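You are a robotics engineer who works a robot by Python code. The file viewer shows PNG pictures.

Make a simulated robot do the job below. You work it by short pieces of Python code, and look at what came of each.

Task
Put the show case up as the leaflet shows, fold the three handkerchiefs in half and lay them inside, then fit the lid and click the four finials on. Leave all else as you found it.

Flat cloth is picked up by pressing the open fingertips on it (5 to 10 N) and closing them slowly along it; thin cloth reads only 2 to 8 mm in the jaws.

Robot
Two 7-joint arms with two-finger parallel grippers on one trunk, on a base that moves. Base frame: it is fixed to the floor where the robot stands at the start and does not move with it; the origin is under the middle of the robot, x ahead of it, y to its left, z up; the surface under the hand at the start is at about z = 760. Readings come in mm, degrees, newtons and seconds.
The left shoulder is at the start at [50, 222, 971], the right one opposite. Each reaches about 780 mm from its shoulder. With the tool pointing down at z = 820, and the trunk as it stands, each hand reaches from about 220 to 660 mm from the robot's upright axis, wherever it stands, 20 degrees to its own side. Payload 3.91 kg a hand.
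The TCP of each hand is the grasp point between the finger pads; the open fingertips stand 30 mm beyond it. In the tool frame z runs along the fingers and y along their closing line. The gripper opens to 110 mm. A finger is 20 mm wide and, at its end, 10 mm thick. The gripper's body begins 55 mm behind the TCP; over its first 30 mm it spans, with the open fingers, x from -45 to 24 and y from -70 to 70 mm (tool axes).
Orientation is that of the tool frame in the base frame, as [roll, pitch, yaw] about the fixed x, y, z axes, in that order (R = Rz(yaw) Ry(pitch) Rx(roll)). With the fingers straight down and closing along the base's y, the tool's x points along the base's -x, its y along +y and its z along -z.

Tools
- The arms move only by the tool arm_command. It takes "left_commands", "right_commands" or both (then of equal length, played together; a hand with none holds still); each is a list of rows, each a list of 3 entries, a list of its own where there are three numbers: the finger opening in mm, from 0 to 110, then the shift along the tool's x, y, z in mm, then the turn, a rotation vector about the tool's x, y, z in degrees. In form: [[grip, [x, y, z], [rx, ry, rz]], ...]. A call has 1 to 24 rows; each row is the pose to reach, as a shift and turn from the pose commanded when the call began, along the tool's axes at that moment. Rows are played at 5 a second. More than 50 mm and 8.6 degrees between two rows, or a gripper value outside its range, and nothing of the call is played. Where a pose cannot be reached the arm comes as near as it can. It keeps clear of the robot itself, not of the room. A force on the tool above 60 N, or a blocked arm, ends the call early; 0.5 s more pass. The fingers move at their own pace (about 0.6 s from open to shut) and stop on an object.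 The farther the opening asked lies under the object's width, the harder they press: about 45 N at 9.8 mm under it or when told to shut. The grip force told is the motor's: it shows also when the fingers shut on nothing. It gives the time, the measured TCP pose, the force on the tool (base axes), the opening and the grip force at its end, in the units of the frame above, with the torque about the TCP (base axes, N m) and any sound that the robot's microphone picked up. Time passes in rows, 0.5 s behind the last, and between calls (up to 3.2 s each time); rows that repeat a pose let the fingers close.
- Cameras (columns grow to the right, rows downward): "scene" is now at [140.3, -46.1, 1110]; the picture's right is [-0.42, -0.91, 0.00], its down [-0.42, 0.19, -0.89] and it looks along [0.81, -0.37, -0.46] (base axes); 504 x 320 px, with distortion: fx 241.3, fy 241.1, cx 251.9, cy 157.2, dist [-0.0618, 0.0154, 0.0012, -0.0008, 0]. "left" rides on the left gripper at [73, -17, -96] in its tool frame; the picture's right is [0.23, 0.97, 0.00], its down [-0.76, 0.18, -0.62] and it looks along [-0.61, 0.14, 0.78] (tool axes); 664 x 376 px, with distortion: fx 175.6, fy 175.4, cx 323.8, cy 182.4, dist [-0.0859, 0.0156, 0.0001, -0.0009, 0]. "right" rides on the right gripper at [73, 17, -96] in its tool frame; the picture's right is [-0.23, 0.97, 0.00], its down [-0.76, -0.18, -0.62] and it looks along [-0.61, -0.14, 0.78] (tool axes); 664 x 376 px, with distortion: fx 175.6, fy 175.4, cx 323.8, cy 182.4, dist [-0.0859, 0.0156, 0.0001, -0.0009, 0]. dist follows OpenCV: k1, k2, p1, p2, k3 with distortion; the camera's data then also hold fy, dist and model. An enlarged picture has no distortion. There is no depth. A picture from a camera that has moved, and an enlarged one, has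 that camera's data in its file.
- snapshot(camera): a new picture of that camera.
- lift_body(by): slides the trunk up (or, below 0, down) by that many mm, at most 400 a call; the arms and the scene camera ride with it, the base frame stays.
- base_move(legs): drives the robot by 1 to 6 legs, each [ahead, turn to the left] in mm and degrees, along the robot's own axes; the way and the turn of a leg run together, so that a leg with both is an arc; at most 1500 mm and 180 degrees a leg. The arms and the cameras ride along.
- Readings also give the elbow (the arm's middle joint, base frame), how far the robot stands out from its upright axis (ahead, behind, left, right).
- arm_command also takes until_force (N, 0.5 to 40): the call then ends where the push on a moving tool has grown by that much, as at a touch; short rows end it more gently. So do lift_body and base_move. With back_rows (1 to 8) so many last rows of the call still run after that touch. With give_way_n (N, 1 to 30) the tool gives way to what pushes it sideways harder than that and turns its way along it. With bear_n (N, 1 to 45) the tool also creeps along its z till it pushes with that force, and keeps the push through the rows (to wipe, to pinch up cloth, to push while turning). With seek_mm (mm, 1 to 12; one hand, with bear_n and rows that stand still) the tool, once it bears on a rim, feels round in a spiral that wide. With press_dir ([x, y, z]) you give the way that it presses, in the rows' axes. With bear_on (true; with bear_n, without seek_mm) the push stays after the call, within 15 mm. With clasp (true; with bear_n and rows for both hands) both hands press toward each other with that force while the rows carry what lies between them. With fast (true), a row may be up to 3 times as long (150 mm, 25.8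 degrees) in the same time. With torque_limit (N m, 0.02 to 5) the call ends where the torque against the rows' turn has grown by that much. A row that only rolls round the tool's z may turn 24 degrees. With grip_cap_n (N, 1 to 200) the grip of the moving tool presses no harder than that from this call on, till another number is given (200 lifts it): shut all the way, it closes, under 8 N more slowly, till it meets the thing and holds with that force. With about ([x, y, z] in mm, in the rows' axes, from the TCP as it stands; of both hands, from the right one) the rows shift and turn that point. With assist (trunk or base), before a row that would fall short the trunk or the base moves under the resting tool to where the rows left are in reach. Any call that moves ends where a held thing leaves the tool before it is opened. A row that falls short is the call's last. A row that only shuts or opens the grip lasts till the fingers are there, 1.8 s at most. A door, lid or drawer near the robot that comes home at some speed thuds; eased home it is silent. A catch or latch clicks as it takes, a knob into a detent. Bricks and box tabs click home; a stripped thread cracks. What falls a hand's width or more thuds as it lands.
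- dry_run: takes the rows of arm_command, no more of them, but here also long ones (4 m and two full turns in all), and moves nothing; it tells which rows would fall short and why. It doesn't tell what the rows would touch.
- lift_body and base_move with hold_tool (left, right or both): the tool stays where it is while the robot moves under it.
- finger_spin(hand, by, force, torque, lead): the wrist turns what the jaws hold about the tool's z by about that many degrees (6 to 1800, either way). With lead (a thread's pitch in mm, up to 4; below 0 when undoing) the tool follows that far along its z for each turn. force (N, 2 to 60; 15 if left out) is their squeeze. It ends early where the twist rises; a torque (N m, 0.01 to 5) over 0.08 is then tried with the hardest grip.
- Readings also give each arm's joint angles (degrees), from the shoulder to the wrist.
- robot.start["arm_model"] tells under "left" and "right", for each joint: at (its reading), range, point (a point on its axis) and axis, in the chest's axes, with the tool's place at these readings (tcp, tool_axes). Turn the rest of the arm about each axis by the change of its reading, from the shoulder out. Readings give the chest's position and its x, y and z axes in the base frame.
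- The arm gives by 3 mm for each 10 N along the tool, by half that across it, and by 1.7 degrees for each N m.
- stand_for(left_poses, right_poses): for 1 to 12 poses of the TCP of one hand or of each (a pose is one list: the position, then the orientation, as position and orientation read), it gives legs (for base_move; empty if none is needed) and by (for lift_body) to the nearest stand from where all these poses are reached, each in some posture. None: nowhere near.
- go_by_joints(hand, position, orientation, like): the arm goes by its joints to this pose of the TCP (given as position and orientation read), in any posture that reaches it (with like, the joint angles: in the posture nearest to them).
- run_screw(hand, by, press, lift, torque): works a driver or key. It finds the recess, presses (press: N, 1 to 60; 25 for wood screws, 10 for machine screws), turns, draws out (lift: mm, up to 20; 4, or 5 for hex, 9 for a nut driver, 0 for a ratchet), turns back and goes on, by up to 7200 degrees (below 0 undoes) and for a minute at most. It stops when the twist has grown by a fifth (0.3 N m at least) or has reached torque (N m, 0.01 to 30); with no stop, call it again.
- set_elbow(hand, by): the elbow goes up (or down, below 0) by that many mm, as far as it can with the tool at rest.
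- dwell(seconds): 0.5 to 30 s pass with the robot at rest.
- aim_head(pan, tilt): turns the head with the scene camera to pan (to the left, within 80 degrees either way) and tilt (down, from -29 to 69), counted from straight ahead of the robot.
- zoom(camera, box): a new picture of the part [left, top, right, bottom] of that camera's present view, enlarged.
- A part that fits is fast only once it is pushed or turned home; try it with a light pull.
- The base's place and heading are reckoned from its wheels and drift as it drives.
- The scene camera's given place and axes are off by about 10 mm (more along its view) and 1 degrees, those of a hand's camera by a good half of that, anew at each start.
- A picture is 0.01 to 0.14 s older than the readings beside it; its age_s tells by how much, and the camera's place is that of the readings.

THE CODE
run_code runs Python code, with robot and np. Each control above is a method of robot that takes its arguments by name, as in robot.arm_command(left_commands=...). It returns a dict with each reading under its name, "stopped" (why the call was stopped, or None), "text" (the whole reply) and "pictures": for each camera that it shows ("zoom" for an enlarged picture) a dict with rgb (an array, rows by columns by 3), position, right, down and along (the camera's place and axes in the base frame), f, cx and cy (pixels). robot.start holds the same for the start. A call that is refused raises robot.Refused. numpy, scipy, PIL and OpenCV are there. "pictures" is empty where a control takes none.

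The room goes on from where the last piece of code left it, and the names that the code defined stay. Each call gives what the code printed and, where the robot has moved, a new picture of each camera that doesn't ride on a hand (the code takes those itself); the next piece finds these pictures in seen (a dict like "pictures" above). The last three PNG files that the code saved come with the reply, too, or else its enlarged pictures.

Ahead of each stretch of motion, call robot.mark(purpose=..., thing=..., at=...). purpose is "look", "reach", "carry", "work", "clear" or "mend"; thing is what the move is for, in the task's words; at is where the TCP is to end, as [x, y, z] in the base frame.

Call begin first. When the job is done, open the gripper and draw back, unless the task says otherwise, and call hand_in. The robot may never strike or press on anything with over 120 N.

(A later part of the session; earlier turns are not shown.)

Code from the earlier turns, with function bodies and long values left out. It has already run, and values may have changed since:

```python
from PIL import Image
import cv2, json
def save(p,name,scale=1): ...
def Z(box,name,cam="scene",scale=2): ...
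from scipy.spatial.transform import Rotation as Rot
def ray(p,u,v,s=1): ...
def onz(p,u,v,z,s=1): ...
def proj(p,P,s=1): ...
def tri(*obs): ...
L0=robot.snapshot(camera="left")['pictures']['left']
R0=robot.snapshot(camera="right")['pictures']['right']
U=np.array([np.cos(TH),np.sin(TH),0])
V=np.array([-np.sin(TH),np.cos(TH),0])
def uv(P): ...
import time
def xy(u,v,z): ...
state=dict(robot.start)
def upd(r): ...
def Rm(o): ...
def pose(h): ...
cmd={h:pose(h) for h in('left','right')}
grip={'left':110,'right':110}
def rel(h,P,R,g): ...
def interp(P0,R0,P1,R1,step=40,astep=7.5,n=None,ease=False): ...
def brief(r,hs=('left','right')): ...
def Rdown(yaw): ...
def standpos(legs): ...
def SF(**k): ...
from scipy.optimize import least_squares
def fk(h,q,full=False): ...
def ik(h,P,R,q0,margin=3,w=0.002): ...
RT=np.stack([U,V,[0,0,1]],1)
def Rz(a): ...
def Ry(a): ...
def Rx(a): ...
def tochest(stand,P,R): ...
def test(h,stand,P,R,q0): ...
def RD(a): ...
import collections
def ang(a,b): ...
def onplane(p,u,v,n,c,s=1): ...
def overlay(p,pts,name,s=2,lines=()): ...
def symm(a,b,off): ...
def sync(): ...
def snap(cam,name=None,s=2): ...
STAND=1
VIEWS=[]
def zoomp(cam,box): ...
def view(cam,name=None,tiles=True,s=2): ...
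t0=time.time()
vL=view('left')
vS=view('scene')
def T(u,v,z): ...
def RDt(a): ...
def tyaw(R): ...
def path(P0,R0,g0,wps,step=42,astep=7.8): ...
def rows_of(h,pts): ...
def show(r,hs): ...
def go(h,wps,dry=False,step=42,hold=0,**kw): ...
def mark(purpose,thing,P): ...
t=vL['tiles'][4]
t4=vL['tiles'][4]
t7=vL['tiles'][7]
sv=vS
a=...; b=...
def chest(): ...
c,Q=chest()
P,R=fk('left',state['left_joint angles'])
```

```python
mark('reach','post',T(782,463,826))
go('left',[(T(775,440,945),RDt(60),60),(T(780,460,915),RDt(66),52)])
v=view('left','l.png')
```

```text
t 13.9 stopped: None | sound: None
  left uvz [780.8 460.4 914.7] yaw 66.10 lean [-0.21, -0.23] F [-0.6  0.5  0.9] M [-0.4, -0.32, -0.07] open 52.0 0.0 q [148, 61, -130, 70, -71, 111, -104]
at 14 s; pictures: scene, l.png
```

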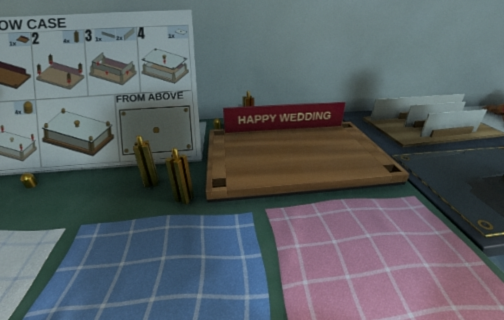

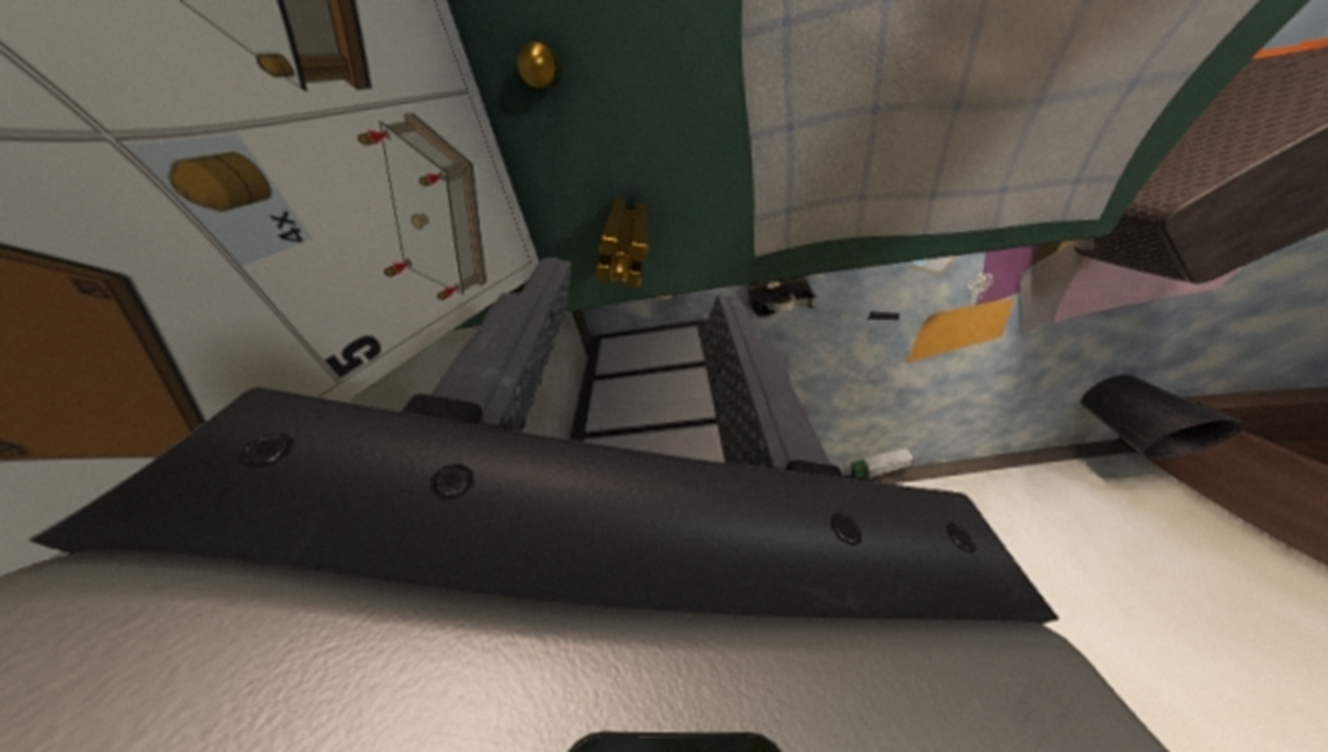

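```python
CAL={c:np.zeros(6) for c in('left','right','scene')}   # rotvec (rad), shift (mm), camera axes
def campose(p,cal=None):
    cal=CAL[p['cam']] if cal is None else cal
    R=np.stack([p['right'],p['down'],p['along']],1).astype(float)
    u_,_,vt=np.linalg.svd(R); R=u_@vt
    return np.array(p['position'],float)+R@cal[3:6], R@Rot.from_rotvec(cal[:3]).as_matrix()
def C(p):
    q=dict(p); o,R=campose(p); q.update(position=o,right=R[:,0],down=R[:,1],along=R[:,2]); return q
def gray(p):
    if 'g' not in p: p['g']=cv2.cvtColor(p['rgb'].astype(np.uint8),cv2.COLOR_RGB2GRAY).astype(np.float32)
    return p['g']
def sample(v,P,e1,e2,half,res,color=False,whole=True):
    n=int(round(half/res)); a=np.arange(-n,n+1)*res
    G=(P[None,None]+a[None,:,None]*e1+a[:,None,None]*e2).reshape(-1,3); N=2*n+1
    o,R=campose(v)
    Xc=(G-o)@R
    if Xc[:,2].min()<5 and whole: return None
    ok=(Xc[:,2]>5)&(np.hypot(Xc[:,0],Xc[:,1])<2.6*Xc[:,2])
    out=None; best=None
    if whole:
        for t in sorted(v['tiles'],key=lambda t:-t['f']):
            q=Xc[:,:2]/Xc[:,2:]*t['f']+[t['cx'],t['cy']]; H,W=t['rgb'].shape[:2]
            if q.min()>1 and q[:,0].max()<W-2 and q[:,1].max()<H-2:
                return cv2.remap(t['rgb'].astype(np.uint8) if color else gray(t),q.reshape(N,N,2).astype(np.float32),None,cv2.INTER_LINEAR)
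    q=proj(C(v),G); q[~ok]=-10
    out=cv2.remap(v['rgb'].astype(np.uint8) if color else gray(v),q.reshape(N,N,2).astype(np.float32),None,cv2.INTER_LINEAR)
    for t in sorted(v['tiles'],key=lambda t:t['f']):
        q=Xc[:,:2]/np.maximum(Xc[:,2:],1)*t['f']+[t['cx'],t['cy']]; H,W=t['rgb'].shape[:2]
        m=(ok&(q[:,0]>1)&(q[:,1]>1)&(q[:,0]<W-2)&(q[:,1]<H-2)).reshape(N,N)
        if m.any():
            im=cv2.remap(t['rgb'].astype(np.uint8) if color else gray(t),q.reshape(N,N,2).astype(np.float32),None,cv2.INTER_LINEAR); out[m]=im[m]
    return out
def ortho(v,u,vv,z,half,res,name=None):
    im=sample(v,T(u,vv,z),-V,-U,half,res,True,False)
    if name: Image.fromarray(im).save(name)
    return im
def nrm(v,P):
    o,R=campose(v); x=(P-o)@R; return x[:2]/x[2]
def match(ref,tg,P,e1,e2,hp=11,hs=14,res=0.5,thr=0.85):
    a=sample(ref,P,e1,e2,hp,res); b=sample(tg,P,e1,e2,hp+hs,res)
    if a is None or b is None or (a==0).mean()>0.01 or a.std()<1.5: return None
    a=cv2.GaussianBlur(a,(0,0),1.2); b=cv2.GaussianBlur(b,(0,0),1.2)
    m=cv2.matchTemplate(b,a,cv2.TM_CCOEFF_NORMED); m[~np.isfinite(m)]=0
    j,i=np.unravel_index(m.argmax(),m.shape)
    if m[j,i]<thr or min(i,j)<1 or max(i,j)>m.shape[0]-2: return None
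    m2=m.copy(); cv2.circle(m2,(int(i),int(j)),int(3.5/res),0,-1)
    if m2.max()>m[j,i]-0.06: return None
    di=0.5*(m[j,i-1]-m[j,i+1])/(m[j,i-1]-2*m[j,i]+m[j,i+1]); dj=0.5*(m[j-1,i]-m[j+1,i])/(m[j-1,i]-2*m[j,i]+m[j+1,i])
    n=(m.shape[0]-1)/2
    return P+e1*(i+di-n)*res+e2*(j+dj-n)*res
def tracks_on(ref,others,P0,e1,e2,half,inside=lambda P:True,nmax=150,**kw):
    g=sample(ref,P0,e1,e2,half,1.0,False,False); g=cv2.GaussianBlur(g,(0,0),1.2)
    cs=cv2.goodFeaturesToTrack(np.log(g+10),nmax,0.002,12,blockSize=7); out=[]
    if cs is None: return out
    for (i,j) in cs[:,0]:
        P=P0+e1*(i-half)+e2*(j-half)
        if not inside(P): continue
        tr=[(ref['id'],nrm(ref,P))]
        for v in others:
            if v is ref: continue
            Q=match(ref,v,P,e1,e2,**kw)
            if Q is not None: tr.append((v['id'],nrm(v,Q)))
        if len(tr)>1: out.append(dict(P=P,obs=tr))
    return out
for i,v in enumerate(VIEWS): v['id']=i
vS2=view('scene')
print([(v['id'],v['cam']) for v in VIEWS])
lean=np.radians(30); LE2=-(U*np.sin(lean)+np.array([0,0,np.cos(lean)]))
def lpt(v_,s): return T(850,v_,762)-LE2*s
ims=[np.vstack([ortho(v,640,220,762,300,1.5),sample(v,lpt(275,120),-V,LE2,240,1.2,True,False)]) for v in (VIEWS[0],VIEWS[3],vS2)]
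Image.fromarray(np.hstack(ims)).save('a.png')
zc_=zoomp('left',[275,85,350,155]); save(zc_,'b.png',2)
```

```text
[(0, 'left'), (1, 'right'), (2, 'scene'), (3, 'left'), (4, 'scene')]
at 14 s; pictures: a.png, b.png
```

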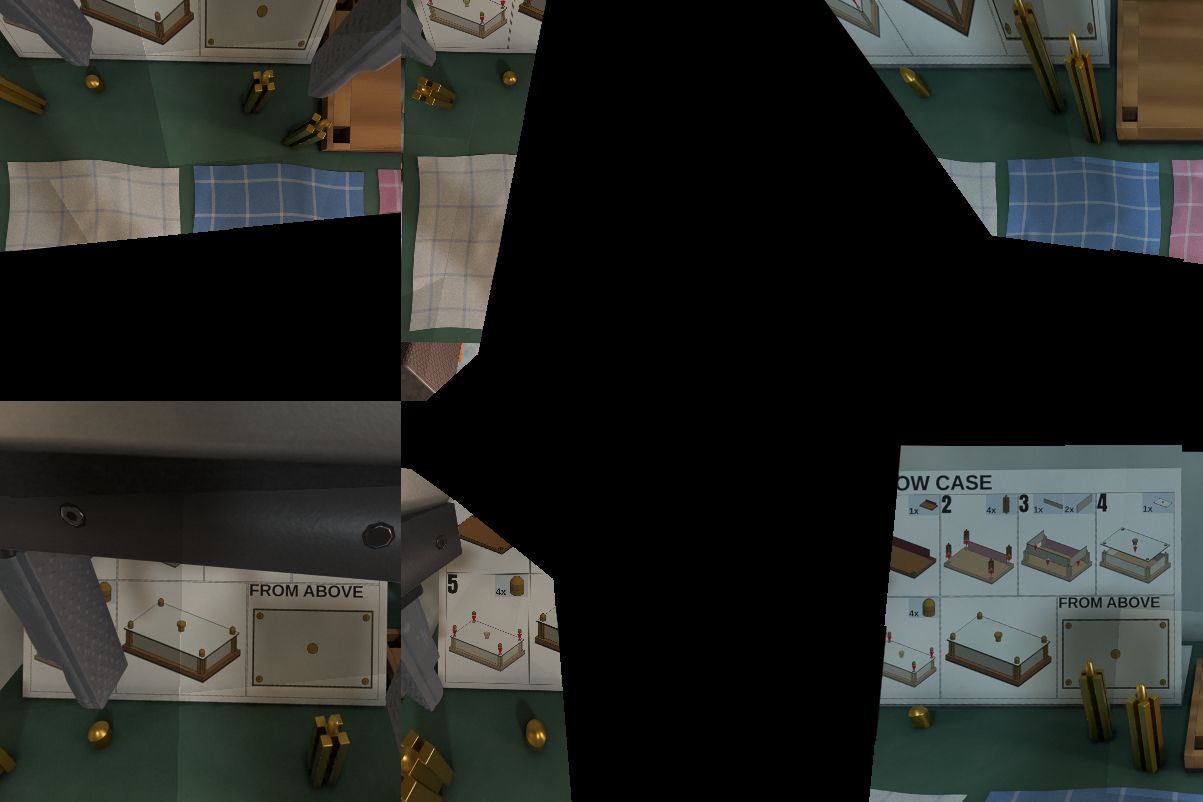

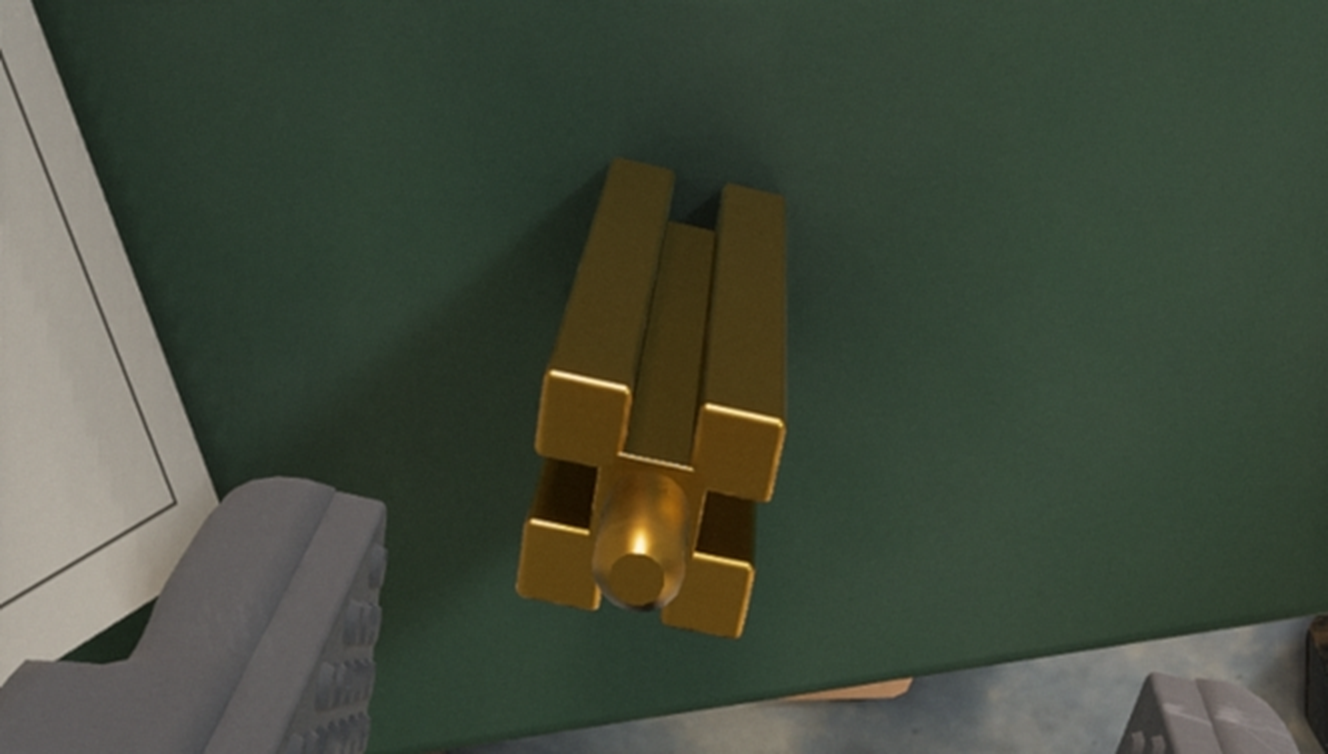

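```python
TRACKS=[]; FING=[]
def nx(t,u,v,s):
    u=(u+0.5)/s-0.5; v=(v+0.5)/s-0.5
    return np.array([(u-t['cx'])/t['f'],(v-t['cy'])/t['f']])
def addfing(v,t,u,vv,s,sign): FING.append((v['id'],nx(t,u,vv,s),sign,v['opening']))
addfing(VIEWS[0],t4,472,235,1.5,-1); addfing(VIEWS[0],t7,384,391,1.5,1)
addfing(VIEWS[3],zc_,385,503,2,-1); addfing(VIEWS[3],zc_,1152,674,2,1)
def ontable(P):
    u,v,z=uv(P); return 440<u<712 and -280<v<500
def onleaf(P):
    u,v,z=uv(P); return 770<z<1010 and 65<v<490
def autotracks(ref,others,hs=14):
    out=tracks_on(ref,others,T(580,110,762),-V,-U,400,ontable,400,hs=hs)
    out+=tracks_on(ref,others,lpt(275,150),-V,LE2,240,onleaf,300,hs=hs)
    return out
DEV={}
def ba(tracks,verbose=True,sig=0.0012):
    ids=sorted({o[0] for t in tracks for o in t['obs']}); idx={i:k for k,i in enumerate(ids)}
    ti=np.array([k for k,t in enumerate(tracks) for o in t['obs']]); vi=np.array([idx[o[0]] for t in tracks for o in t['obs']])
    B=np.array([[*o[1],1] for t in tracks for o in t['obs']]); B/=np.linalg.norm(B,axis=1)[:,None]
    cams=['left','right','scene']
    def solve(x):
        O=[];Rs=[]
        for k,i in enumerate(ids):
            v=VIEWS[i]; c=cams.index(v['cam']); o,R=campose(v,x[6*c:6*c+6]); d=x[21+6*k:27+6*k]
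            O.append(o+d[3:]); Rs.append(Rot.from_rotvec(d[:3]).as_matrix()@R)
        O=np.array(O)[vi]; D=np.einsum('nij,nj->ni',np.array(Rs)[vi],B)
        M=np.eye(3)[None]-D[:,:,None]*D[:,None,:]
        P0=np.array([t['P'] for t in tracks]); w=1/np.sum((P0[ti]-O)**2,1)
        A=np.zeros((len(tracks),3,3)); b=np.zeros((len(tracks),3))
        np.add.at(A,ti,M*w[:,None,None]); np.add.at(b,ti,np.einsum('nij,nj->ni',M,O)*w[:,None])
        A+=np.eye(3)*1e-9; b+=P0*1e-9
        X=np.linalg.solve(A,b[...,None])[...,0]; r=X[ti]-O
        return X,np.cross(r/np.linalg.norm(r,axis=1)[:,None],D)
    def fres(x):
        out=[]
        for i,n,sg,op in FING:
            v=VIEWS[i]; c=cams.index(v['cam']); o,R=campose(v,x[6*c:6*c+6]); P,Rt=v['tool']
            X=P+Rt@np.array([10+x[18],sg*(op/2+x[19]),30+x[20]]); q=(X-o)@R; out+=list((q[:2]/q[2]-n)/0.002)
        return out
    ps=np.r_[[0.01]*3,[6]*3,[0.01]*3,[6]*3,[0.018]*3,[10]*3,0.7,1.0,0.5,np.tile([0.0012]*3+[0.4]*3,len(ids))]
    W=np.ones(len(ti))
    def f(y):
        x=y*ps; X,e=solve(x); return np.r_[(e*W[:,None]).ravel()/sig,fres(x),y]
    y=np.r_[CAL['left'],CAL['right'],CAL['scene'],np.zeros(3+6*len(ids))]/ps
    for it in range(4):
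        y=least_squares(f,y,diff_step=None,method='trf',x_scale=1.0,max_nfev=6).x
        X,e=solve(y*ps); en=np.linalg.norm(e,axis=1); mx=np.zeros(len(tracks)); np.maximum.at(mx,ti,en)
        W=1/(1+(mx[ti]/(max(sig,np.median(en))*2.5))**2)
    s=least_squares(f,y,max_nfev=3); x=s.x*ps; sd=np.sqrt(np.diag(np.linalg.inv(s.jac.T@s.jac)))*ps
    for c,cam in enumerate(cams):
        CAL[cam]=x[6*c:6*c+6].copy()
        if verbose: print(cam,'rot',np.round(np.degrees(CAL[cam][:3]),2).tolist(),'+-',np.round(np.degrees(sd[6*c:6*c+3]),2).tolist(),'t',CAL[cam][3:],'+-',sd[6*c+3:6*c+6])
    for k,t in enumerate(tracks): t['X']=X[k]; t['err']=mx[k]
    for k,i in enumerate(ids): DEV[i]=x[21+6*k:27+6*k]
    if verbose: print('n',len(tracks),'median err mrad %.2f'%(np.median(en)*1e3),'inl',(mx<0.004).mean().round(2),'finger',np.round(x[18:21],2).tolist(),np.round(fres(x),1).tolist(),'maxdev mm %.2f'%max(np.abs(d[3:]).max() for d in DEV.values()))
t0=time.time()
vs=[VIEWS[i] for i in (0,1,3,4)]
TRACKS=[]
for k,ref in enumerate(vs):
    tr=autotracks(ref,vs[k+1:],hs=22); print(ref['id'],len(tr),collections.Counter(o[0] for t in tr for o in t['obs'])); TRACKS+=tr
print(time.time()-t0); ba(TRACKS)
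z=np.array([t['X'][2] for t in TRACKS if ontable(t['P']) and t['err']<0.003]); print(np.sort(z))
```

```text
0 71 Counter({0: 71, 4: 55, 3: 15, 1: 3})
1 12 Counter({1: 12, 4: 12, 3: 1})
3 7 Counter({3: 7, 4: 7})
4 0 Counter()
8.018808126449585
left rot [-0.09, 0.15, -0.23] +- [0.21, 0.19, 0.14] t [ 2.3  2.8 15.3] +- [0.6 0.8 1.1]
right rot [-0.81, -0.2, -0.22] +- [0.24, 0.43, 0.34] t [-6.8 -6.7 -2.3] +- [3.6 3.4 3.2]
scene rot [-1.4, 0.5, 0.53] +- [0.33, 0.24, 0.18] t [ -1.2 -13.7 -28.9] +- [2.1 2.3 1.6]
n 90 median err mrad 0.86 inl 0.8 finger [0.05, 1.01, -0.01] [1.7, 0.7, 2.2, 1.1, -1.8, -0.7, -2.3, -1.1] maxdev mm 0.21
[746.  754.9 755.3 756.4 756.8 756.8 756.9 757.1 757.3 757.4 757.9 757.9 757.9 758.1 758.3 758.4 758.4 758.7 759.  759.3 759.5 759.5 759.7 759.8 759.9 760.3
 760.5 760.6 761.3 761.5 761.6 761.8 761.9 762. ]
at 14 s; pictures: none, as the robot has not moved
```

```python
def mountof(p,P,R):
    o,Rc=campose(p,np.zeros(6)); return R.T@(o-P),R.T@Rc
for v in VIEWS:
    if v['cam']!='scene':
        a,b=mountof(v,*v['tool']); print(v['cam'],np.round(a,2).tolist(),np.round(Rot.from_matrix(b).as_rotvec(degrees=True),2).tolist())
a,b=mountof(R0,np.array(robot.start['right_position']),Rm(robot.start['right_orientation'])); print('R0',np.round(a,2).tolist(),np.round(Rot.from_matrix(b).as_rotvec(degrees=True),2).tolist(),np.round(b.T,3).tolist())
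a,b=mountof(L0,np.array(robot.start['left_position']),Rm(robot.start['left_orientation'])); print('L0',np.round(a,2).tolist(),np.round(Rot.from_matrix(b).as_rotvec(degrees=True),2).tolist(),np.round(b.T,3).tolist())
for i in range(3):
    p=robot.snapshot(camera='left'); print(p.keys(),p['pictures']['left']['position'].tolist(),p['pictures']['left']['along'].tolist())
print(VIEWS[3]['position'].tolist(),VIEWS[3]['along'].tolist(),VIEWS[3]['tiles'][-1]['position'].tolist())
```

```text
left [73.34, -17.47, -96.33] [-32.49, -25.8, 73.87]
right [73.72, 16.94, -94.83] [-27.4, -34.63, 98.81]
left [73.29, -16.21, -96.55] [-32.48, -25.9, 73.85]
R0 [73.23, 15.91, -94.83] [-27.48, -34.54, 98.79] [[-0.228, 0.974, -0.001], [-0.761, -0.179, -0.624], [-0.608, -0.141, 0.782]]
L0 [73.33, -16.9, -96.43] [-32.47, -25.82, 73.82] [[0.226, 0.974, 0.0], [-0.762, 0.177, -0.623], [-0.607, 0.141, 0.782]]
dict_keys(['stopped', 'text', 'taken', 'pictures']) [853.0, 97.3, 1011.6] [0.3197, 0.5311, -0.7846]
dict_keys(['stopped', 'text', 'taken', 'pictures']) [853.0, 97.3, 1011.6] [0.3197, 0.5311, -0.7846]
dict_keys(['stopped', 'text', 'taken', 'pictures']) [853.0, 97.3, 1011.6] [0.3197, 0.5311, -0.7846]
[853.0, 97.3, 1011.6] [0.3197, 0.5311, -0.7846] [853.0, 97.3, 1011.6]
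at 14 s; pictures: none, as the robot has not moved
```

```python
MOUNT={'left':(np.array([73.3,-16.8,-96.1]),Rot.from_rotvec([-32.48,-25.84,73.85],degrees=True).as_matrix()),
       'right':(np.array([73.3,16.8,-95.8]),Rot.from_rotvec([-27.44,-34.58,98.80],degrees=True).as_matrix())}
def campose(p,cal=None):
    cal=CAL[p['cam']] if cal is None else cal
    if '_o' not in p:
        R=np.stack([p['right'],p['down'],p['along']],1).astype(float); u_,_,vt=np.linalg.svd(R); R=u_@vt; o=np.array(p['position'],float)
        if 'tool' in p and p['cam']!='scene':
            P,Rt=p['tool']; m,Rm_=MOUNT[p['cam']]; o2=P+Rt@m; R2=Rt@Rm_
            if np.linalg.norm(o2-o)<2.5:
                o=(o+o2)/2; R=R@Rot.from_rotvec(Rot.from_matrix(R.T@R2).as_rotvec()/2).as_matrix()
            else: print('tool/camera mismatch',o2-o)
            Rt=R@Rm_.T; p['tool']=(o-Rt@m,Rt)
        p['_o'],p['_R']=o,R
    o,R=p['_o'],p['_R']
    return o+R@cal[3:6], R@Rot.from_rotvec(cal[:3]).as_matrix()
def C(p):
    o,R=campose(p); q={k:p[k] for k in('rgb','f','cx','cy','fy','dist') if k in p}; q.update(position=o,right=R[:,0],down=R[:,1],along=R[:,2]); return q
def adopt(t,v):
    campose(v); t['_o'],t['_R']=v['_o'],v['_R']; 
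    if 'tool' in v: t['tool']=v['tool']
    t['vid']=v['id']; return t
for v in VIEWS:
    campose(v)
    for t in v['tiles']: adopt(t,v)
adopt(zc_,VIEWS[3])
_view=view
def view(cam,name=None,tiles=True,s=2):
    v=_view(cam,name,tiles,s); campose(v)
    for t in v['tiles']: adopt(t,v)
    return v
def zoomat(v,P,half,name=None,s=2):
    # enlarged picture about a 3D point; v must be the present view of that camera
    u,vv=proj(C(v),P)[0]; H,W=v['rgb'].shape[:2]; hh=half*H/W
    u=np.clip(u,half,W-half); vv=np.clip(vv,hh,H-hh)
    t=adopt(zoomp(v['cam'],[u-half,vv-hh,u+half,vv+hh]),v); v['tiles'].append(t)
    if name: save(t,name,s)
    return t
ba(TRACKS)
def fit(fun,x0,obs,prior=None):
    # obs: (picture,u,v,scale,key); fun(x,key)->3D point
    cs={id(o[0]):C(o[0]) for o in obs}
    def f(x):
        e=[]
        for p,u,v,s,k in obs:
            o,d=ray(cs[id(p)],u,v,s); e+=list(np.cross(fun(x,k)-o,d))
        return np.r_[e,prior(x) if prior else []]
    s=least_squares(f,np.array(x0,float)); e=s.fun[:3*len(obs)].reshape(-1,3)
    return s.x,np.round(np.linalg.norm(e,axis=1),2).tolist()
def postpt(x,k):
    u,v,a,w,zb,zt=x[:6]; d=Rz(a)@np.array([k[0]*w/2,k[1]*w/2,0]); return T(u+d[0],v+d[1],zt if k[2] else zb)
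obs=[(zc_,550,370,2,(-1,-1,1)),(zc_,784,419,2,(-1,1,1)),(zc_,740,637,2,(1,1,1)),(zc_,516,594,2,(1,-1,1)),(zc_,616,158,2,(-1,-1,0)),(zc_,784,196,2,(-1,1,0)),(t7,556,300,1.5,(-1,-1,0)),(t7,595,262,1.5,(-1,1,0))]
x,e=fit(postpt,[783,465,66,20,758,834],obs); print(np.round(x,2).tolist(),e); postC=x
o,d=ray(C(zc_),637,579,2); Pc=T(x[0],x[1],0); tt=np.dot((Pc-o)[:2],d[:2])/np.dot(d[:2],d[:2]); print('pin top',uv(o+d*tt))
```

```text
left rot [-0.09, -0.14, -0.22] +- [0.2, 0.19, 0.14] t [ 3.   3.1 14.5] +- [0.6 0.8 1.1]
right rot [-0.74, -0.2, -0.1] +- [0.24, 0.43, 0.34] t [-5.5 -5.7 -3.4] +- [3.6 3.4 3.2]
scene rot [-1.34, 0.67, 0.51] +- [0.32, 0.24, 0.17] t [ -2.2 -14.3 -30.2] +- [2.1 2.2 1.6]
n 90 median err mrad 0.72 inl 0.8 finger [0.15, 1.14, 0.0] [-0.0, -0.1, 0.2, -0.2, -0.0, 0.5, -0.4, -0.2] maxdev mm 0.16
[790.68, 460.63, 66.89, 21.13, 761.69, 841.11] [0.18, 0.37, 0.24, 0.44, 0.22, 0.23, 0.82, 0.24]
pin top [790.7 460.6 856.2]
at 14 s; pictures: none, as the robot has not moved
```

```python
mark('reach','post',T(790.7,460.6,828))
go('left',[(T(790.7,460.6,880),RDt(66.9),46),(T(790.7,460.6,828),RDt(66.9),40,28)])
v=view('left','l.png')
zz=zoomat(v,T(790.7,460.6,815),75,'b.png')
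```

```text
t 15.0 stopped: None | sound: None
  left uvz [790.6 460.2 828. ] yaw 66.60 lean [0.3, 0.2] F [-0.   1.3  1.1] M [-0.23, -0.04, 0.07] open 40.0 0.1 q [140, 69, -128, 80, -76, 101, -100]
at 15 s; pictures: scene, l.png, b.png
```

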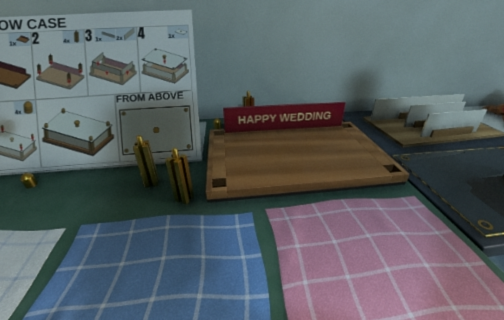

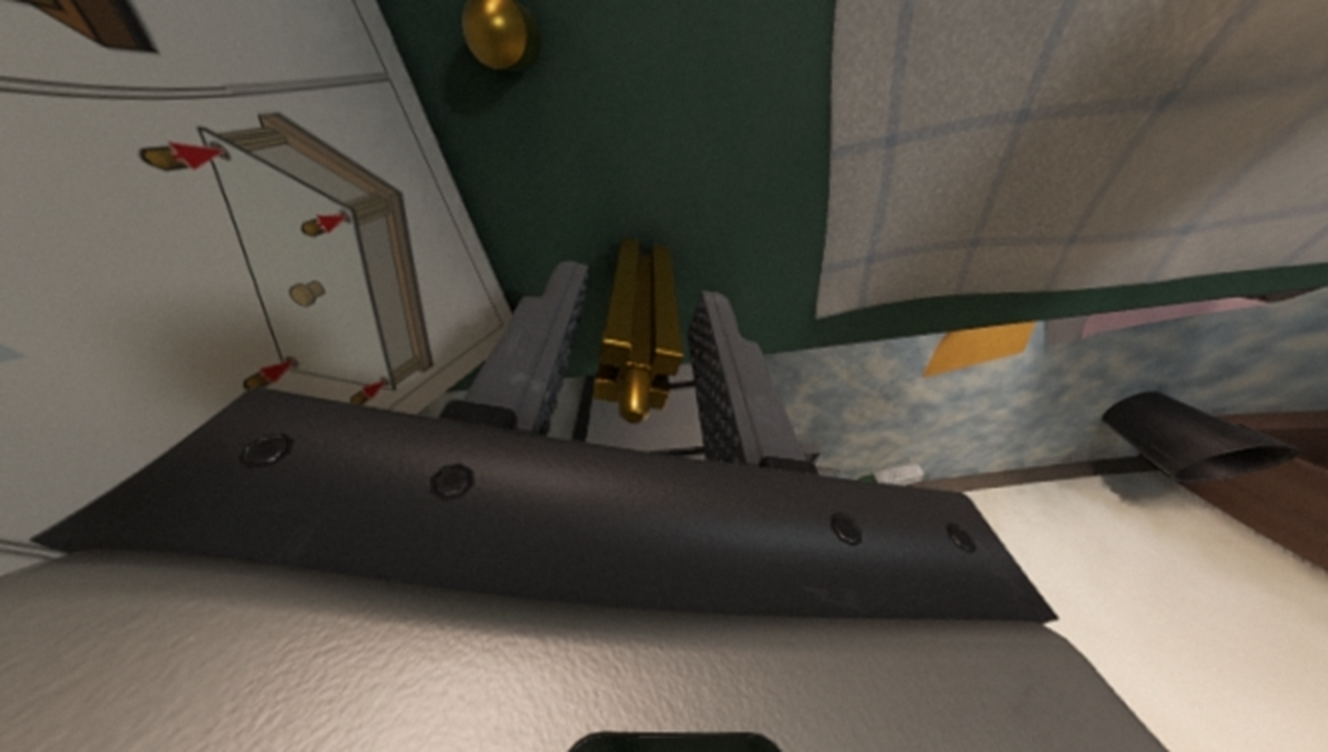

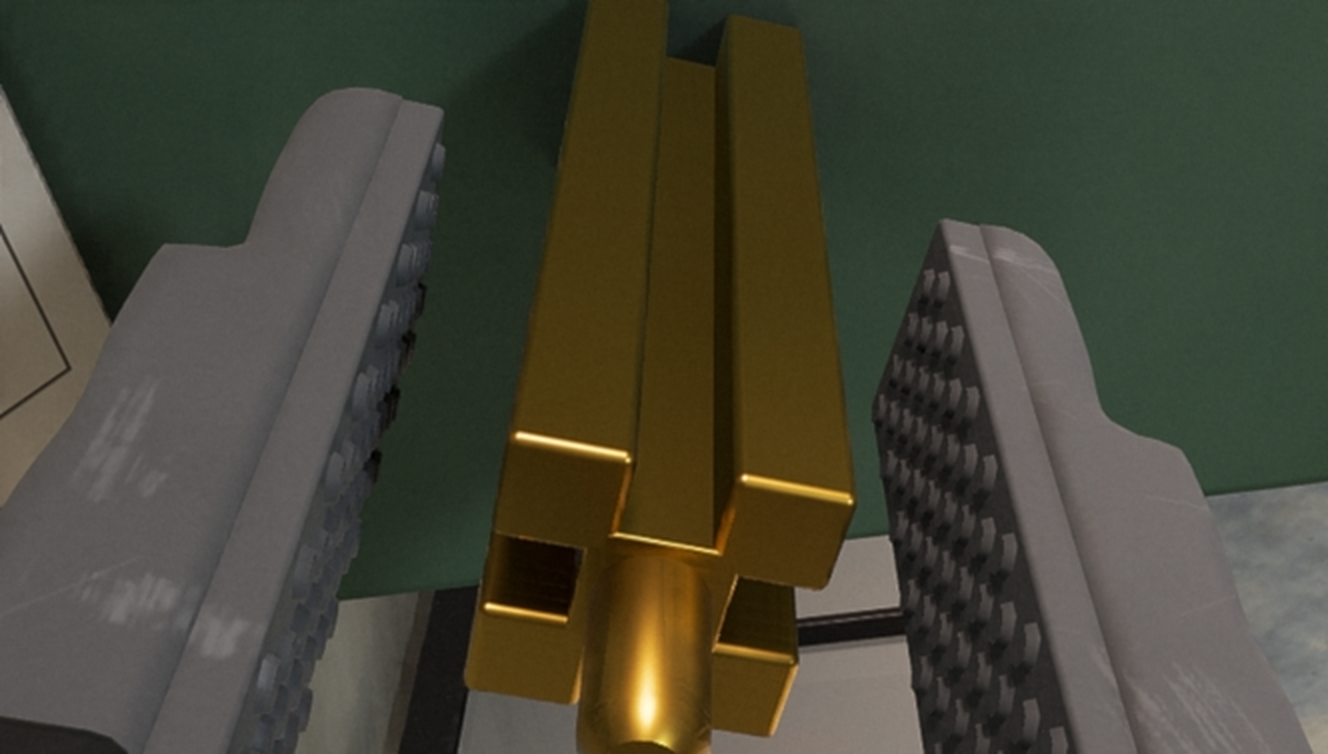

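```python
v5=v
addfing(v5,zz,444,108,2,-1); addfing(v5,zz,943,218,2,1)
def rebuild(vs,hs=8):
    out=[]
    for k,ref in enumerate(vs[:-1]): out+=autotracks(ref,vs[k+1:],hs=hs)
    return out
TR1=rebuild([VIEWS[i] for i in (3,5,0,4,1)])
def manual(P,*obs): return dict(P=np.array(P),obs=[(t['vid'],nx(t,u,v_,s)) for t,u,v_,s in obs])
MAN=[manual(postpt(postC,(-1,-1,1)),(zc_,550,370,2),(zz,513,431,2)),manual(postpt(postC,(-1,1,1)),(zc_,784,419,2),(zz,856,498,2)),
     manual(postpt(postC,(1,1,1)),(zc_,740,637,2),(zz,772,737,2)),manual(postpt(postC,(1,-1,1)),(zc_,516,594,2),(zz,465,686,2)),manual(postpt(postC,(-1,1,0)),(zc_,784,196,2),(zz,800,28,2),(t7,595,262,1.5))]
ba(TR1+MAN)
print([ (np.round(uv(t['X']),1).tolist(),round(t['err']*1e3,1)) for t in MAN])
z=np.array([t['X'][2] for t in TR1 if ontable(t['P']) and t['err']<0.003]); print(np.sort(z))
obs2=obs+[(zz,513,431,2,(-1,-1,1)),(zz,856,498,2,(-1,1,1)),(zz,772,737,2,(1,1,1)),(zz,465,686,2,(1,-1,1)),(zz,800,28,2,(-1,1,0))]
x,e=fit(postpt,postC,obs2); print(np.round(x,2).tolist(),e); postC=x
print(uv(v5['tool'][0]),tyaw(v5['tool'][1]))
```

```text
left rot [-0.08, -0.1, -0.21] +- [0.18, 0.17, 0.12] t [ 2.8  3.3 14.6] +- [0.5 0.8 0.9]
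right rot [-0.07, -0.16, -0.08] +- [0.45, 0.44, 0.39] t [-3.6  1.1  1.6] +- [3.5 3.6 2.7]
scene rot [0.07, 0.01, 0.63] +- [0.28, 0.22, 0.15] t [  1.9  -5.1 -30.1] +- [1.9 2.1 1.4]
n 93 median err mrad 0.06 inl 1.0 finger [0.04, 1.12, -0.02] [0.1, -0.4, 0.3, -0.4, 0.2, 0.2, -0.3, -0.5, -0.3, 0.5, -0.1, 0.5] maxdev mm 0.07
[([796.6, 447.0, 839.7], np.float64(0.4)), ([776.9, 454.9, 840.7], np.float64(0.0)), ([785.1, 475.0, 840.5], np.float64(0.3)), ([805.2, 466.8, 840.2], np.float64(0.4)), ([777.1, 454.7, 762.3], np.float64(0.7))]
[760.9 760.9 760.9 760.9 761.  761.  761.  761.1 761.2 761.2 761.3 761.3 761.3 761.3 761.3 761.3 761.3 761.3 761.4 761.4 761.4 761.4 761.5 761.5 761.5 761.5
 761.6 761.6 761.7 761.7 761.7 761.7 761.7 761.8 761.8 761.8 761.9 761.9 761.9 762.  762.1 762.2 762.2 762.3 762.3 762.7]
[790.92, 460.96, 66.96, 21.32, 761.36, 840.32] [0.13, 0.2, 0.31, 0.39, 0.13, 0.17, 0.95, 0.38, 0.33, 0.19, 0.12, 0.29, 0.46]
[790.4 460.3 828.1] 66.59028033480672
at 15 s; pictures: none, as the robot has not moved
```

```python
mark('reach','post',T(790.9,461,828))
r=go('left',[(T(790.9,461.0,828),RDt(66.9),0)],hold=1)
vS3=view('scene',tiles=False)
s1=zoomat(vS3,T(738,22,782),28,'a.png'); s2=zoomat(vS3,T(738,-270,782),32,'b.png'); s3=zoomat(vS3,T(915,25,790),28,'c.png')
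```

```text
t 15.5 stopped: None | sound: None
  left uvz [791.  461.3 827.9] yaw 67.00 lean [-0.15, 0.17] F [-0.   0.1  0.9] M [-0.38, -0.12, 0.15] open 21.6 45.1 q [139, 68, -129, 79, -76, 102, -100]
at 16 s; pictures: scene, a.png, b.png, c.png
```

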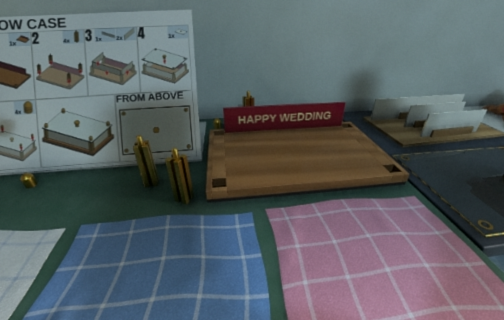

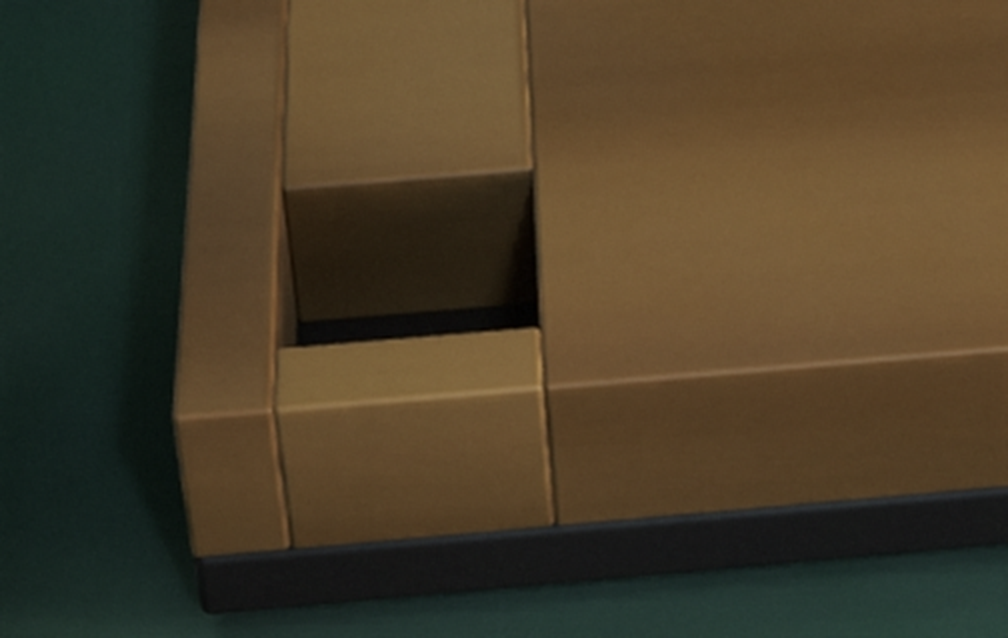

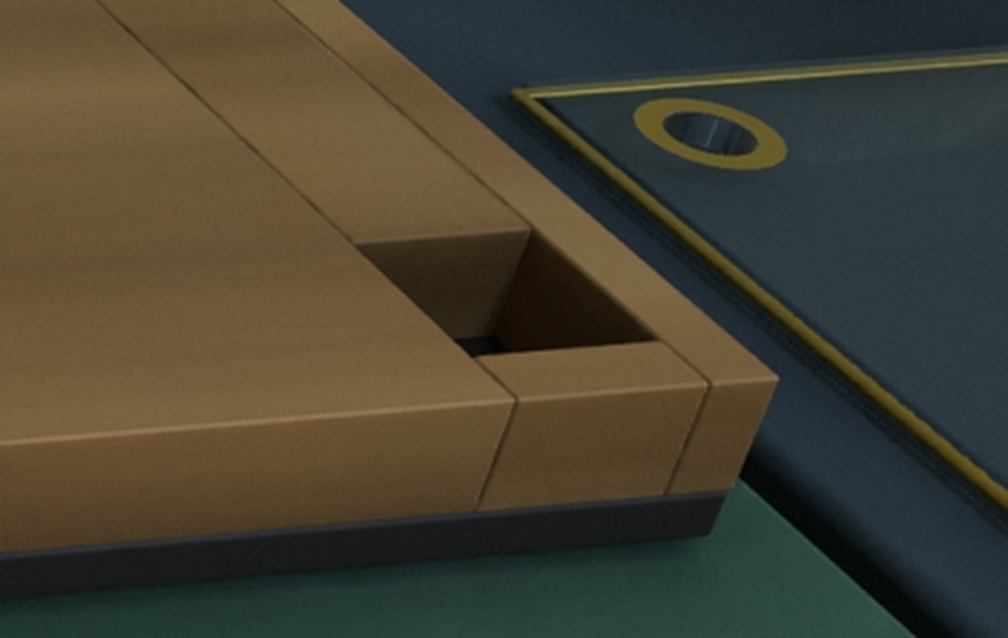

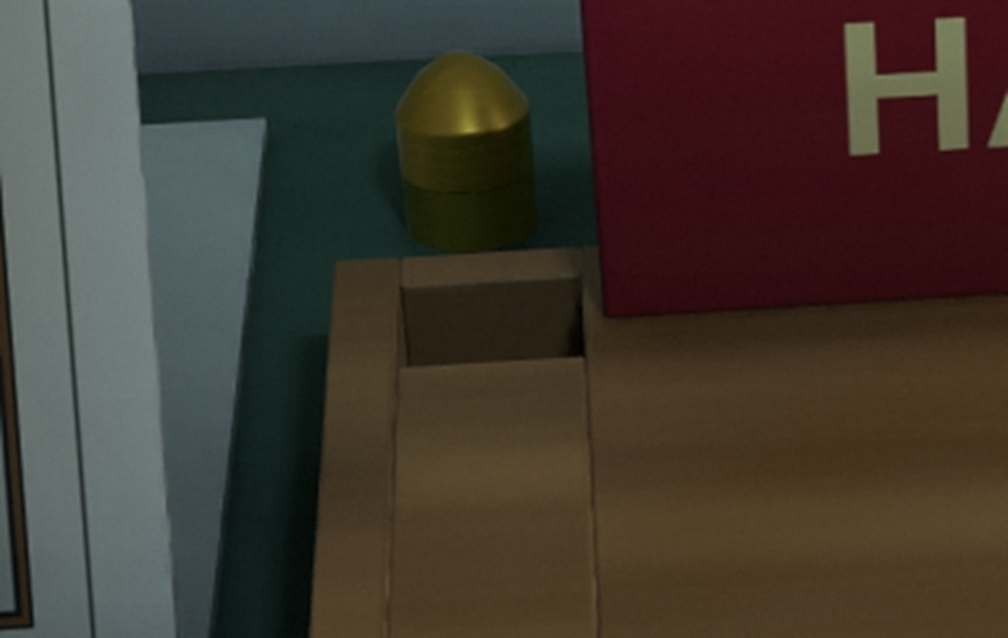

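```python
def casept(x,k):
    # k=(su,sv,cu,cv[,dz]): socket (+1 back, +1 left), corner of it (in half socket widths)
    u,v,a,zt,W,L,s=x[:7]; d=Rz(a)@np.array([k[0]*W/2+k[2]*s/2,k[1]*L/2+k[3]*s/2,0]); return T(u+d[0],v+d[1],zt+(k[4] if len(k)>4 else 0))
cobs=[(s1,285,191,2,(-1,1,1,1)),(s1,532,170,2,(-1,1,1,-1)),(s1,540,327,2,(-1,1,-1,-1)),(s1,277,348,2,(-1,1,-1,1)),
      (s2,355,246,2,(-1,-1,1,1)),(s2,529,230,2,(-1,-1,1,-1)),(s2,660,340,2,(-1,-1,-1,-1)),(s2,474,357,2,(-1,-1,-1,1)),
      (s3,401,288,2,(1,1,1,1)),(s3,582,277,2,(1,1,1,-1)),(s3,585,356,2,(1,1,-1,-1)),(s3,398,367,2,(1,1,-1,1)),
      (t4,259,26,1.5,(-1,1,-1,-1)),(t4,329,35,1.5,(-1,1,-1,1)),(t4,347,108,1.5,(-1,1,1,1)),(t4,280,100,1.5,(-1,1,1,-1))]
CASE,e=fit(casept,[830,-120,0,782,170,290,24],cobs); print(np.round(CASE,2).tolist(),e)
for k in((-1,1),(-1,-1),(1,1),(1,-1)): print(k,uv(casept(CASE,(*k,0,0))))
def zat(p,u,v,s,P):
    o,d=ray(C(p),u,v,s); t=np.dot((P-o)[:2],d[:2])/np.dot(d[:2],d[:2]); return (o+d*t)[2]
print('socket floor',zat(s1,301,322,2,casept(CASE,(-1,1,1,1))))
print('front corner',uv(onz(C(s1),175,418,CASE[3],2)), 'B',uv(onz(C(t4),381,125,855,1.5)),'A',uv(onz(C(t4),619,312,855,1.5)))
s4=zoomat(vS3,T(915,-270,790),28,'a.png')
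```

```text
[831.74, -121.53, -1.0, 785.29, 181.04, 300.21, 22.75] [0.15, 0.14, 0.09, 0.08, 0.2, 0.46, 0.09, 0.26, 0.08, 0.1, 0.02, 0.11, 0.06, 0.06, 0.04, 0.22]
(-1, 1) [743.9  30.1 785.3]
(-1, -1) [ 738.6 -270.   785.3]
(1, 1) [924.9  27.  785.3]
(1, -1) [ 919.6 -273.2  785.3]
socket floor 770.0179355117313
front corner [724.5  50.4 785.3] B [740.5  88.1 855. ] A [790.3 150.3 855. ]
at 16 s; pictures: a.png
```

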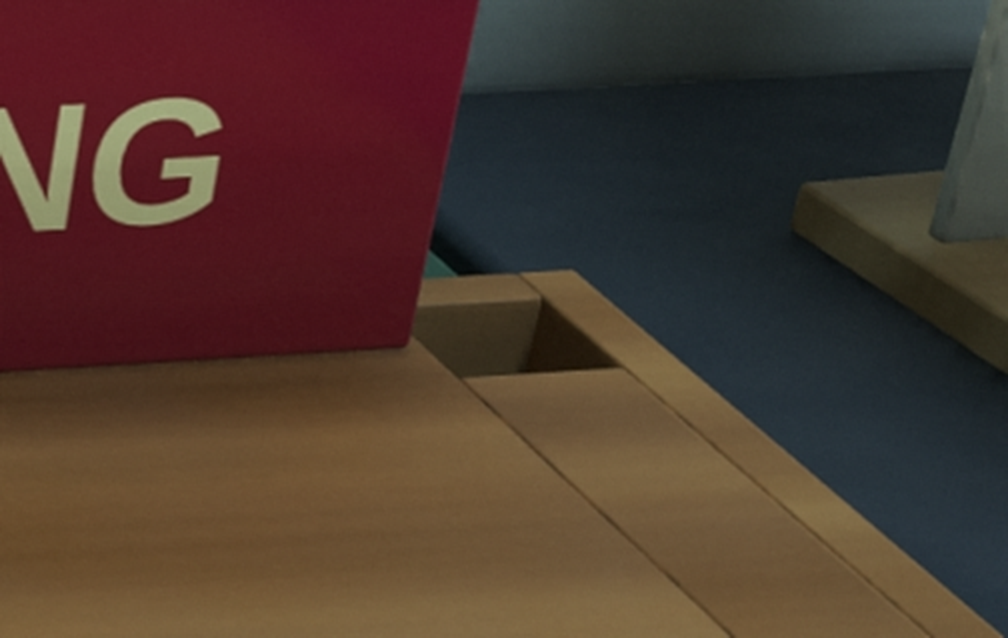

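```python
cobs+=[(s4,466,379,2,(1,-1,-1,1)),(s4,621,367,2,(1,-1,-1,-1)),(s4,543,299,2,(1,-1,1,-1))]
CASE,e=fit(casept,CASE,cobs,lambda x:[(x[4]-180)/0.5,(x[5]-300)/0.5]); print(np.round(CASE,2).tolist(),e)
S=casept(CASE,(-1,1,0,0)); su,sv,_=uv(S); print(su,sv)
mark('carry','post',T(su,sv,837))
r=go('left',[(T(788,455,880),RDt(67),0,30),(T(778,400,925),RDt(70),0),(T(760,230,945),RDt(80),0),(T(su,sv+45,945),RDt(88),0),(T(su,sv,925),RDt(89),0,30),(T(su,sv,875),RDt(89),0,28)])
if r:
    v=view('left','l.png'); zz=zoomat(v,pose('left')[0]-[0,0,25],95,'b.png'); zy=zoomat(v,S+[0,0,10],45,'c.png')
```

```text
[831.02, -121.43, -1.05, 785.69, 180.09, 300.04, 22.65] [0.32, 0.11, 0.36, 0.29, 0.22, 0.56, 0.05, 0.27, 0.13, 0.11, 0.12, 0.21, 0.15, 0.21, 0.17, 0.18, 0.84, 0.5, 0.4]
743.7412219885698 30.22288311157261
t 19.3 stopped: None | sound: None
  left uvz [744.   30.2 876.3] yaw 89.10 lean [-0.0, -0.2] F [0.1 0.1 0.7] M [-0.29, -0.14, -0.01] open 21.6 45.5 q [136, 15, -116, 84, -45, 86, -27]
at 19 s; pictures: scene, l.png, b.png, c.png
```

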